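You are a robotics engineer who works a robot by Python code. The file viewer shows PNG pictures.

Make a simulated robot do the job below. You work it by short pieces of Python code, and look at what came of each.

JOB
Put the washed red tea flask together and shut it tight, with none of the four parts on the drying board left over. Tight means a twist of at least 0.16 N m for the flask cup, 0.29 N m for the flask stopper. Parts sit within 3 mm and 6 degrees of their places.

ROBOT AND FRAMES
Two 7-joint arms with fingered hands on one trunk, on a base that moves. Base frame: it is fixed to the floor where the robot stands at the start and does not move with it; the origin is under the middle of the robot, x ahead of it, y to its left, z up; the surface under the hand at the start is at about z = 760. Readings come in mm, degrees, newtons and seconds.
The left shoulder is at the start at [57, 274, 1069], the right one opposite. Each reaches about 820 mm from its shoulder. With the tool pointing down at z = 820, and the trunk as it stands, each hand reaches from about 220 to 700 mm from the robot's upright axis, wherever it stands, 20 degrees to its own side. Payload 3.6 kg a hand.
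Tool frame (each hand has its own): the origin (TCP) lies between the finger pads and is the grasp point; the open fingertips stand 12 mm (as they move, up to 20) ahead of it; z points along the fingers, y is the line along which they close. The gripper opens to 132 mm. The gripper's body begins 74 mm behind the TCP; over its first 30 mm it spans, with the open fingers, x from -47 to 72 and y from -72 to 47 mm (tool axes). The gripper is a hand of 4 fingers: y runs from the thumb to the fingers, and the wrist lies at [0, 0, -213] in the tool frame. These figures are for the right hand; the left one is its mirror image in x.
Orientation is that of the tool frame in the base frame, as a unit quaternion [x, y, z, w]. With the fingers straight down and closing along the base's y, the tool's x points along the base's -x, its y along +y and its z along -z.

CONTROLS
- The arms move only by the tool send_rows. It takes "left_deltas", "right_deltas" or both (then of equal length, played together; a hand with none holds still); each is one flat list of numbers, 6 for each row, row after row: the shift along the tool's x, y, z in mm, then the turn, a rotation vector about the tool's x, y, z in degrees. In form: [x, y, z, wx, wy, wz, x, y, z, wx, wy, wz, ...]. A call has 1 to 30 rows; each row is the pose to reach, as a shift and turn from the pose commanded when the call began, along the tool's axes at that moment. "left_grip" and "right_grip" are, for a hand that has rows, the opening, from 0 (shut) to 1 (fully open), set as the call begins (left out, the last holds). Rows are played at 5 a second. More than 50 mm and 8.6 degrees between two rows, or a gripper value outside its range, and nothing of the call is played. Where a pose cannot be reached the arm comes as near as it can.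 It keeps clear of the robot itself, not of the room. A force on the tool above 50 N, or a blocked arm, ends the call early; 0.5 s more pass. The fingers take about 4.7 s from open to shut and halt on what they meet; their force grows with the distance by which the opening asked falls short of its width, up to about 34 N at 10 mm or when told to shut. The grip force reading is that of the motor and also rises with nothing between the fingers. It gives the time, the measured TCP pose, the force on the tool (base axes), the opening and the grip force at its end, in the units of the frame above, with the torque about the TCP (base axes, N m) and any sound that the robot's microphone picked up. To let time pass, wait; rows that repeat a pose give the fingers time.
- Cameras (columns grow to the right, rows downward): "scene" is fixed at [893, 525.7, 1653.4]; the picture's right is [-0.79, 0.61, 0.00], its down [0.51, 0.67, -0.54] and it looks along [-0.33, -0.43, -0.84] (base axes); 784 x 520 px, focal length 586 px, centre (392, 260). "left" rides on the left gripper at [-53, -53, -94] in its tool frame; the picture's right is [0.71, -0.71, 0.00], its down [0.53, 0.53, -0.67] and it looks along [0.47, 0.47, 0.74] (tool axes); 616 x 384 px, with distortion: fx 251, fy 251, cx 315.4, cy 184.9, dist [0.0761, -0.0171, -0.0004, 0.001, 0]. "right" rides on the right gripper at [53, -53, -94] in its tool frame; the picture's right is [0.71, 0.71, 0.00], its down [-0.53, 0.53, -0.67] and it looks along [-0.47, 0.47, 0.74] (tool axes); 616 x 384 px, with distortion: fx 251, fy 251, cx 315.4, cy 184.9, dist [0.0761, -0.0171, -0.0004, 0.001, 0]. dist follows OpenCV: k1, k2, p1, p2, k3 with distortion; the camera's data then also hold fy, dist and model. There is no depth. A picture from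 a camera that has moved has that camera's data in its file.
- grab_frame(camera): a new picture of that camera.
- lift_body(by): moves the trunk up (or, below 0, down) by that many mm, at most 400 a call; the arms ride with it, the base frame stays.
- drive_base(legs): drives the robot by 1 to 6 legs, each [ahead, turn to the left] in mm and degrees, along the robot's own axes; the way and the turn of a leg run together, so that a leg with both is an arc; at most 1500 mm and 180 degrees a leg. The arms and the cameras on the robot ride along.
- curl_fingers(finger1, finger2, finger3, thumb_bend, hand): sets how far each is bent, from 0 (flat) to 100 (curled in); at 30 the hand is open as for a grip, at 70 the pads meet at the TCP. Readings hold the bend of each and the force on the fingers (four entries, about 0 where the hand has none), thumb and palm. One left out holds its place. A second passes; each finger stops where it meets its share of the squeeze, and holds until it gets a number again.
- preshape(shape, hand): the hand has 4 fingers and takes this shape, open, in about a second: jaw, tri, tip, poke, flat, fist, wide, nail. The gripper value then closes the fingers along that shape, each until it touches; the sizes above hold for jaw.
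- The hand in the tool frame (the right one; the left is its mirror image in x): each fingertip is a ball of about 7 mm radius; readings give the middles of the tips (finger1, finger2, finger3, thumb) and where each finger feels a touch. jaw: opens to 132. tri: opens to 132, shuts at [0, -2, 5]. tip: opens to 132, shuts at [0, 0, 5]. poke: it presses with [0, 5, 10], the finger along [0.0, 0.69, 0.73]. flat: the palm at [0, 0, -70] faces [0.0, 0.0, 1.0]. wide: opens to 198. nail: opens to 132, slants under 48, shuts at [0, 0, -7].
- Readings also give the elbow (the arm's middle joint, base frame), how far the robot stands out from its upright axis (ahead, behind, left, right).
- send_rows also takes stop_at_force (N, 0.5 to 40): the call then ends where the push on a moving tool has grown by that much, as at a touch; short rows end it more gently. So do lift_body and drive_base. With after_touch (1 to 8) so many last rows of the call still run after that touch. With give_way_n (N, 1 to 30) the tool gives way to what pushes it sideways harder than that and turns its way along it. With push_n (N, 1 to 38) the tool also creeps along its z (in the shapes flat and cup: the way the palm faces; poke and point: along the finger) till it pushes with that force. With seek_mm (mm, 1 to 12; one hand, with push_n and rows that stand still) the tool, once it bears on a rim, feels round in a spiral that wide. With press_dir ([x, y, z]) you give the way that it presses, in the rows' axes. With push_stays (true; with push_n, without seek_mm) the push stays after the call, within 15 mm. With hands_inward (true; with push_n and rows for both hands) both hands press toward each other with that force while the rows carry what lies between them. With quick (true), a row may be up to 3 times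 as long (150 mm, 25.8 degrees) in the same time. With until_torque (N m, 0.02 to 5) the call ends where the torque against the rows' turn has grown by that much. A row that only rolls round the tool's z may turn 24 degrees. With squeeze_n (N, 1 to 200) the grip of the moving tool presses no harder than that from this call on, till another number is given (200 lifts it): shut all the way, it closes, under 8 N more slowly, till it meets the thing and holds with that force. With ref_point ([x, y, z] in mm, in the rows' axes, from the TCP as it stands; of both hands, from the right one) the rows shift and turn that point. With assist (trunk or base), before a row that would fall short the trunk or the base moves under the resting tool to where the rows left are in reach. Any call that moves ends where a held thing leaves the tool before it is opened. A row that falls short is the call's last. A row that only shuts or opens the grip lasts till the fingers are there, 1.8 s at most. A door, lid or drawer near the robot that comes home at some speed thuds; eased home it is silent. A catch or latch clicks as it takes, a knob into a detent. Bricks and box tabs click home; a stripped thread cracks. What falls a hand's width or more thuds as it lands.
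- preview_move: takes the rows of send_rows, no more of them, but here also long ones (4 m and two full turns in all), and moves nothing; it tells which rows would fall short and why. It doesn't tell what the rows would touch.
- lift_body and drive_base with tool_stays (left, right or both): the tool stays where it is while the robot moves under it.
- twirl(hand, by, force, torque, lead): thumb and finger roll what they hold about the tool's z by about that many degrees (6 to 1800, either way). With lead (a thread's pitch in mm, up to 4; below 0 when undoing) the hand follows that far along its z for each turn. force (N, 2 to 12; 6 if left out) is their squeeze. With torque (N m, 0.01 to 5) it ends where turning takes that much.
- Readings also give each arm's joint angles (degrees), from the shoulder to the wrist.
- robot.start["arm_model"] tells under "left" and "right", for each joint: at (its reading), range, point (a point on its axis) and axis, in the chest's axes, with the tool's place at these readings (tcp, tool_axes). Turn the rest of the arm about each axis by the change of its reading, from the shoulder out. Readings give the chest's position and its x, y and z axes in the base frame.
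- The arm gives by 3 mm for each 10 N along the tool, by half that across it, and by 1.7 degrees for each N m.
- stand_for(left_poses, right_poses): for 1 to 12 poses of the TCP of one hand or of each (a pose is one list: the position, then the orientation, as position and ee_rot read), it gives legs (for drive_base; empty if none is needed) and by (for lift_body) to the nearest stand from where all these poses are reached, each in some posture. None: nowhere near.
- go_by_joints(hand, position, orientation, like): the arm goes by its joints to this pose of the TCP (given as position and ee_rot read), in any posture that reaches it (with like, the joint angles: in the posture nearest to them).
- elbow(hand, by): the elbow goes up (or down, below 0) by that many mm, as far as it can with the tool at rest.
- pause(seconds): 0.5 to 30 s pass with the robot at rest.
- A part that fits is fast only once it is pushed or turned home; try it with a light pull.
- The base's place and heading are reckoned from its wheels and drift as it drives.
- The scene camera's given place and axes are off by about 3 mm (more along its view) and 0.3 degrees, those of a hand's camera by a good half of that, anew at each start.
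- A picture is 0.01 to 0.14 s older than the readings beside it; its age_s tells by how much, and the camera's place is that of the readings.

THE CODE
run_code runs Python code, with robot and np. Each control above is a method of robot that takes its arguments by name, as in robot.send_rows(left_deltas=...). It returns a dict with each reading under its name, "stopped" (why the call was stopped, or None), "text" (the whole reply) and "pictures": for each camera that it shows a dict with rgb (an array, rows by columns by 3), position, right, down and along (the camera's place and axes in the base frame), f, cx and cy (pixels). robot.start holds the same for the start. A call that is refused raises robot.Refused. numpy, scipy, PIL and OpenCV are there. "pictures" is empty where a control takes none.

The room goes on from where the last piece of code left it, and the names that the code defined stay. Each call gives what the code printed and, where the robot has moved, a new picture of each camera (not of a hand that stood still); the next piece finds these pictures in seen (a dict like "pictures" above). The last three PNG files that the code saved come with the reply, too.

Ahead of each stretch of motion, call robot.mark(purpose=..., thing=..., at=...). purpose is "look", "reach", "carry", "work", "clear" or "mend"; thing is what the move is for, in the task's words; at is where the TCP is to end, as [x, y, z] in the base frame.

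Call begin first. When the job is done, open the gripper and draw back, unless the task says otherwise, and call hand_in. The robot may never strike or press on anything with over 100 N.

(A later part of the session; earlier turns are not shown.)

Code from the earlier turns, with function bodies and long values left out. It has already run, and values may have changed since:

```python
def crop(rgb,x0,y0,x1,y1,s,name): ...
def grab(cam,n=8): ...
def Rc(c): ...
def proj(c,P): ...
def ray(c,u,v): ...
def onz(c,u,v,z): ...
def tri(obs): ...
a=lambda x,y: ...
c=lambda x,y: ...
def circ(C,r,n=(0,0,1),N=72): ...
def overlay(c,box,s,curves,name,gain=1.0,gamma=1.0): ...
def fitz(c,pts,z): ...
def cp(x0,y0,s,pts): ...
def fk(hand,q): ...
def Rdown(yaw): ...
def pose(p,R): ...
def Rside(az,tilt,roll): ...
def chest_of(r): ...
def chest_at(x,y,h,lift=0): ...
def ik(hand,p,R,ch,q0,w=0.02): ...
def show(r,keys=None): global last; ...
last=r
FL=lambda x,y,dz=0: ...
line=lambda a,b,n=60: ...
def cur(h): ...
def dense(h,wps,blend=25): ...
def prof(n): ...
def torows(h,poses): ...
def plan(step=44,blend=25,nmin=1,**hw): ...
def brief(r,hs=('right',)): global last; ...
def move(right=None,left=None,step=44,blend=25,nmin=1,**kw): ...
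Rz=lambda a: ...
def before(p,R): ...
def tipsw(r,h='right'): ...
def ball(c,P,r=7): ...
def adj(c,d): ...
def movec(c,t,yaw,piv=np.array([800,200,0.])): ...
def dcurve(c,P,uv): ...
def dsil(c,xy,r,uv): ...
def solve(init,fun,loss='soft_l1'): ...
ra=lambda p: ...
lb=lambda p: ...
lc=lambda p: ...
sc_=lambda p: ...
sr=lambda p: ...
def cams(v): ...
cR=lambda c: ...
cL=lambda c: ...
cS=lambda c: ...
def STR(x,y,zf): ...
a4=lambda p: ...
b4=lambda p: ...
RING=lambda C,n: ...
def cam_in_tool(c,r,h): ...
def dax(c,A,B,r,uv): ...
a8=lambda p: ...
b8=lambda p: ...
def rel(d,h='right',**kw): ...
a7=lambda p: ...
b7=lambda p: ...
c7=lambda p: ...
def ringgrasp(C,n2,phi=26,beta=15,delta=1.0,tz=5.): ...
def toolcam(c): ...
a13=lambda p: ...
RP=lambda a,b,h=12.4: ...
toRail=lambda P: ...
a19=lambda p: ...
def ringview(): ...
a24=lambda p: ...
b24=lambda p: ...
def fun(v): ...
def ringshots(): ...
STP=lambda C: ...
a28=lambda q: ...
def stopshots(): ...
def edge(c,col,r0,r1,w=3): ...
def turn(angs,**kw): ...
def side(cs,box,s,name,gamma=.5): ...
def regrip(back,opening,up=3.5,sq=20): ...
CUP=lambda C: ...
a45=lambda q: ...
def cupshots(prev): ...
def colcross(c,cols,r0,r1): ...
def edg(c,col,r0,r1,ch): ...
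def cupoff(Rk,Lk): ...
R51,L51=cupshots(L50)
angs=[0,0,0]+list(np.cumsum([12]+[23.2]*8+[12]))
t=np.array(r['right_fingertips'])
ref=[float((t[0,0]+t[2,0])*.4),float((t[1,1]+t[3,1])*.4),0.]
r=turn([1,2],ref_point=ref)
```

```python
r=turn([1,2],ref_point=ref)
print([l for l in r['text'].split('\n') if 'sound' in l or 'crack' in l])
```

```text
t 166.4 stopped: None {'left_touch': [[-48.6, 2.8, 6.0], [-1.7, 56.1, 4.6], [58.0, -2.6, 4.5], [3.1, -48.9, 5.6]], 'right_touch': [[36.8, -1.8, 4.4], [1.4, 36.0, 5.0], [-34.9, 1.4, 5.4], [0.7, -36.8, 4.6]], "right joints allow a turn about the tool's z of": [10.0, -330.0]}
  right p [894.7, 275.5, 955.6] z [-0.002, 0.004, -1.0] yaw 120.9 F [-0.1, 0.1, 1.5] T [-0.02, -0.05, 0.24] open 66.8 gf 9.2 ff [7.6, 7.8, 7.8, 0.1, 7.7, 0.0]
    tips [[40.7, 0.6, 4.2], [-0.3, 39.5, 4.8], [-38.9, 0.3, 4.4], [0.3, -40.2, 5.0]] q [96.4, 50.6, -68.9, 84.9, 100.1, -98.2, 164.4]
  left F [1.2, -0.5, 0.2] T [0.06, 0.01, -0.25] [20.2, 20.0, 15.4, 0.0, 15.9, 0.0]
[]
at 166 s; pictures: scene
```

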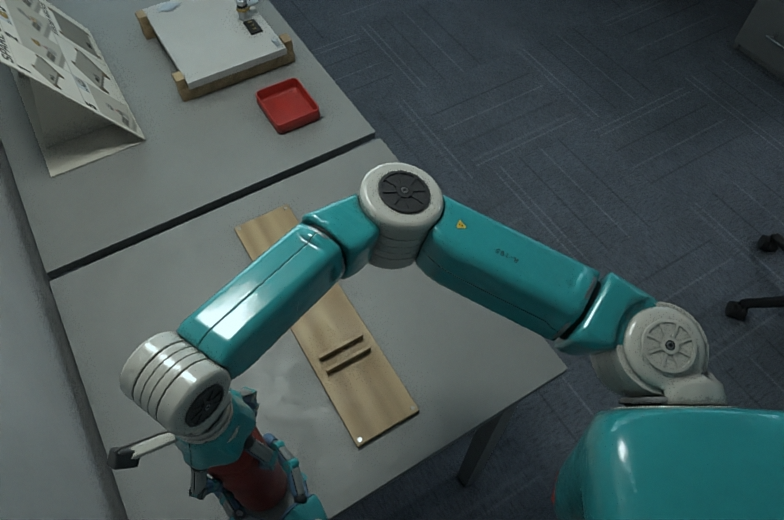

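```python
p,R=cur('right')
robot.mark(purpose='clear',thing='flask cup',at=[float(p[0]),float(p[1]),1015])
r=robot.send_rows(right_deltas=[float(x) for z,a in[(0,-1),(-.5,-2),(-1,-2),(-8,-4),(-26,-10),(-46,-17),(-60,-24)] for x in(0,0,z,0,0,a)],right_grip=100/132,squeeze_n=12);brief(r)
assert r['stopped'] is None
robot.mark(purpose='clear',thing='tea flask',at=[876,425,900])
pl,Rl=cur('left');p,R=cur('right')
atl,Ll_=dense('left',[(pl-70*Rl[:,2]+[0,0,3],Rl),(pl-147*Rl[:,2]+[0,0,50],Rl)],30)
atr,Lr_=dense('right',[((740,215,1045),Rz(70)@R)])
ul=[0]*6+list(prof(8)[0]);ur=prof(14)[0]
r=robot.send_rows(left_deltas=torows('left',[atl(u*Ll_) for u in ul]),right_deltas=torows('right',[atr(u*Lr_) for u in ur]),left_grip=1,right_grip=1);brief(r,['left','right']);print(r['left_elbow'])
Lf=grab('left',8);Sf=grab('scene',8)
overlay(Lf,(90,0,440,140),4,[circ([897.5,275.3,974],35.4)],'a.png',gamma=.6)
overlay(cS(Sf),(180,390,330,520),6,[circ([895.9,275.4,764],35.35)],'b.png',gamma=.7)
```

```text
t 168.3 stopped: None {'left_touch': [[-49.4, 2.1, 5.7], [-1.6, 56.2, 4.8], [57.1, -2.9, 4.5], [3.4, -48.8, 6.4]], "right joints allow a turn about the tool's z of": [30.0, -310.0]}
  right p [895.1, 274.9, 1014.5] z [-0.001, 0.004, -1.0] yaw 144.5 F [0.8, 0.1, 0.4] T [0.03, 0.0, 0.01] open 98.7 gf 0.1 ff [0.1, 0.1, 0.0, 0.1, 0.0, 0.1]
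    tips [[55.8, -0.4, 5.7], [0.1, 56.9, 4.8], [-56.2, 0.1, 6.0], [-0.6, -57.5, 6.1]] q [104.0, 50.7, -70.4, 79.7, 105.2, -102.3, 138.5]
t 171.6 stopped: None {"left joints allow a turn about the tool's z of": [180.0, -120.0], "right joints allow a turn about the tool's z of": [110.0, -230.0]}
  left p [879.3, 427.2, 900.0] z [0.131, -0.991, -0.001] yaw 97.5 F [-0.1, 0.2, 0.4] T [-0.02, -0.01, -0.01] open 131.1 gf 0.0 ff [0.1, 0.0, 0.0, 0.1, 0.0, 0.0]
    tips [[-71.1, 0.3, 5.1], [-0.2, 73.4, 5.1], [72.8, -0.2, 5.0], [-0.4, -72.7, 5.1]] q [42.5, 20.0, -65.8, 124.5, -28.5, -55.9, -71.4]
  right p [738.4, 215.2, 1045.6] z [-0.001, -0.004, -1.0] yaw -145.6 F [0.4, 0.4, 0.7] T [-0.02, 0.01, 0.02] open 132.1 gf 0.1 ff [0.0, 0.0, 0.0, 0.0, 0.1, 0.1]
    tips [[72.8, -0.5, 5.2], [-0.7, 72.5, 5.6], [-73.0, -0.3, 5.9], [0.0, -72.1, 5.2]] q [97.6, 78.2, -61.9, 99.3, 110.4, -108.0, 62.5]
[1033.7, 847.7, 812.8]
at 172 s; pictures: scene, right, left, a.png, b.png
```

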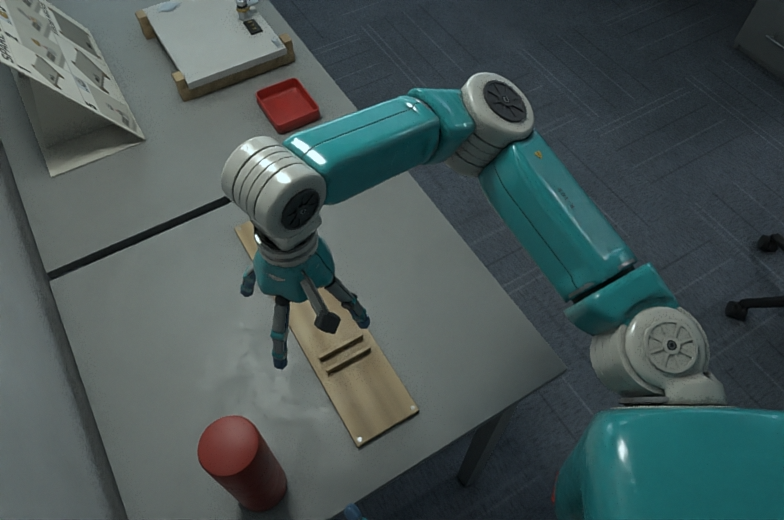

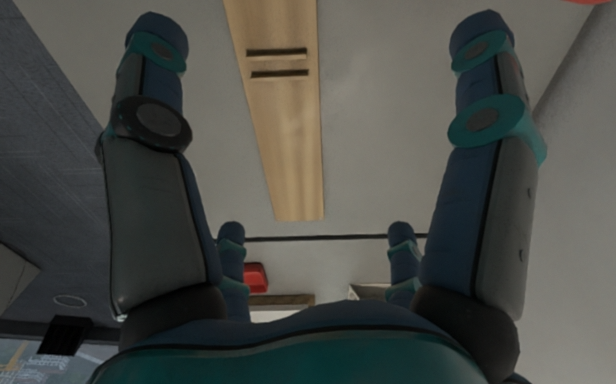

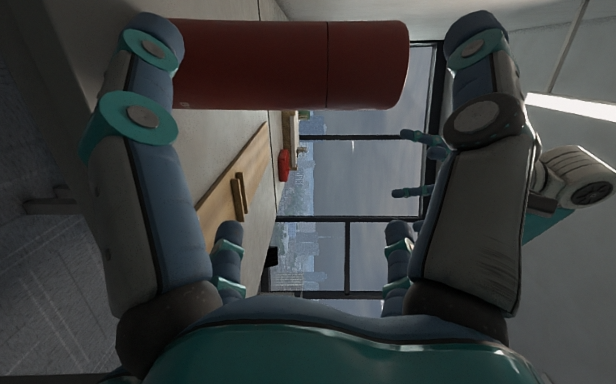

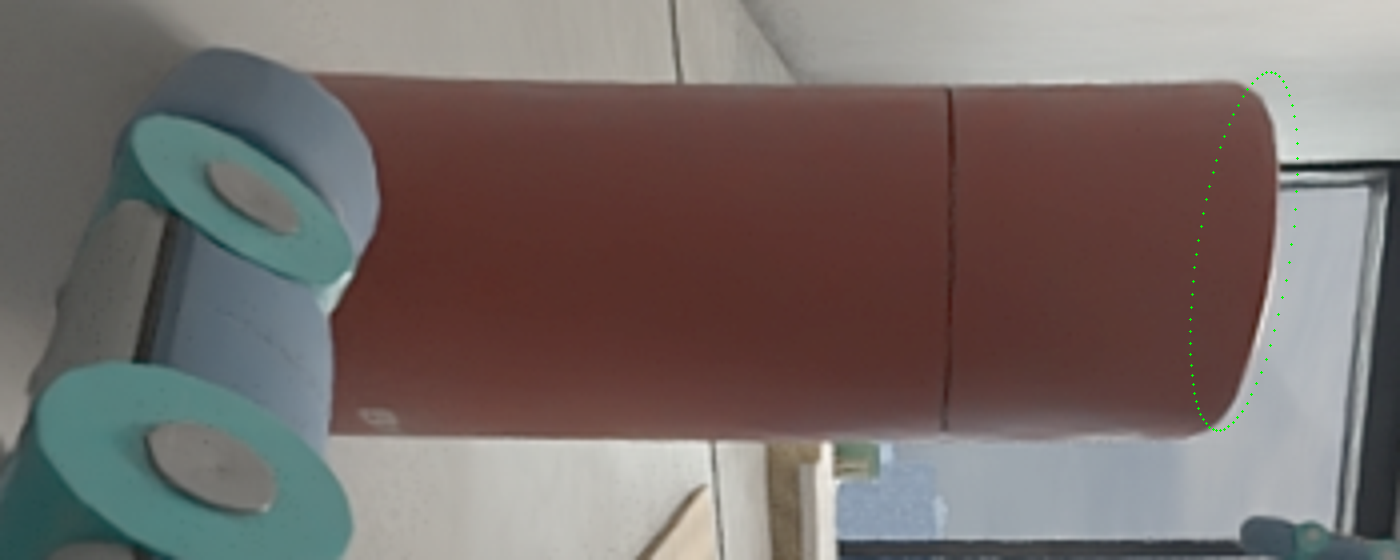

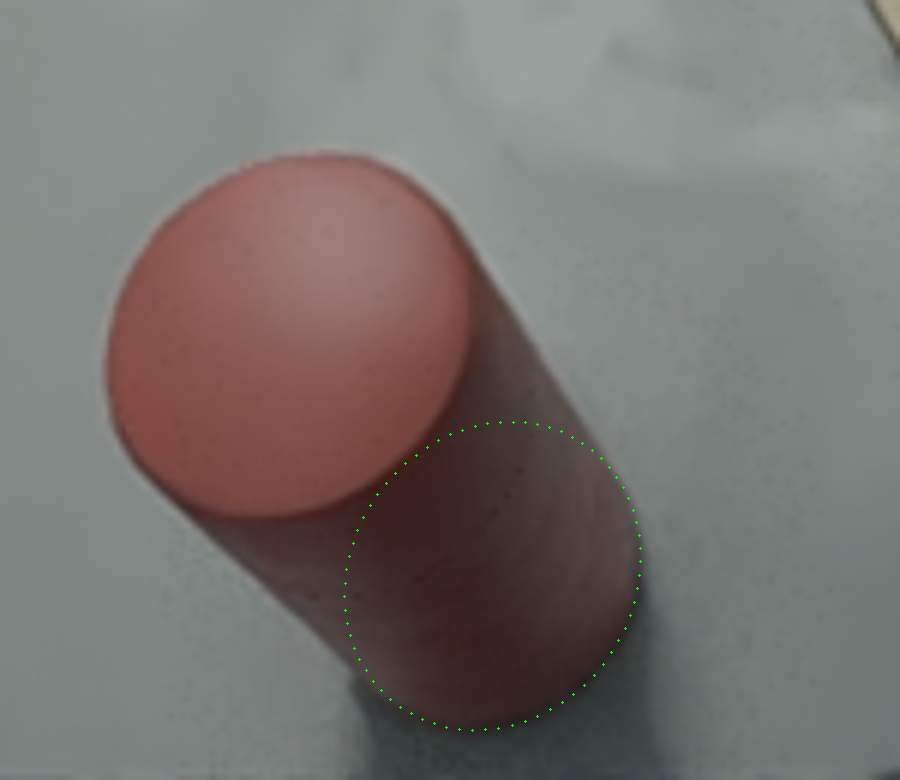

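Request:
hand_in()

```text
Handed in.
```

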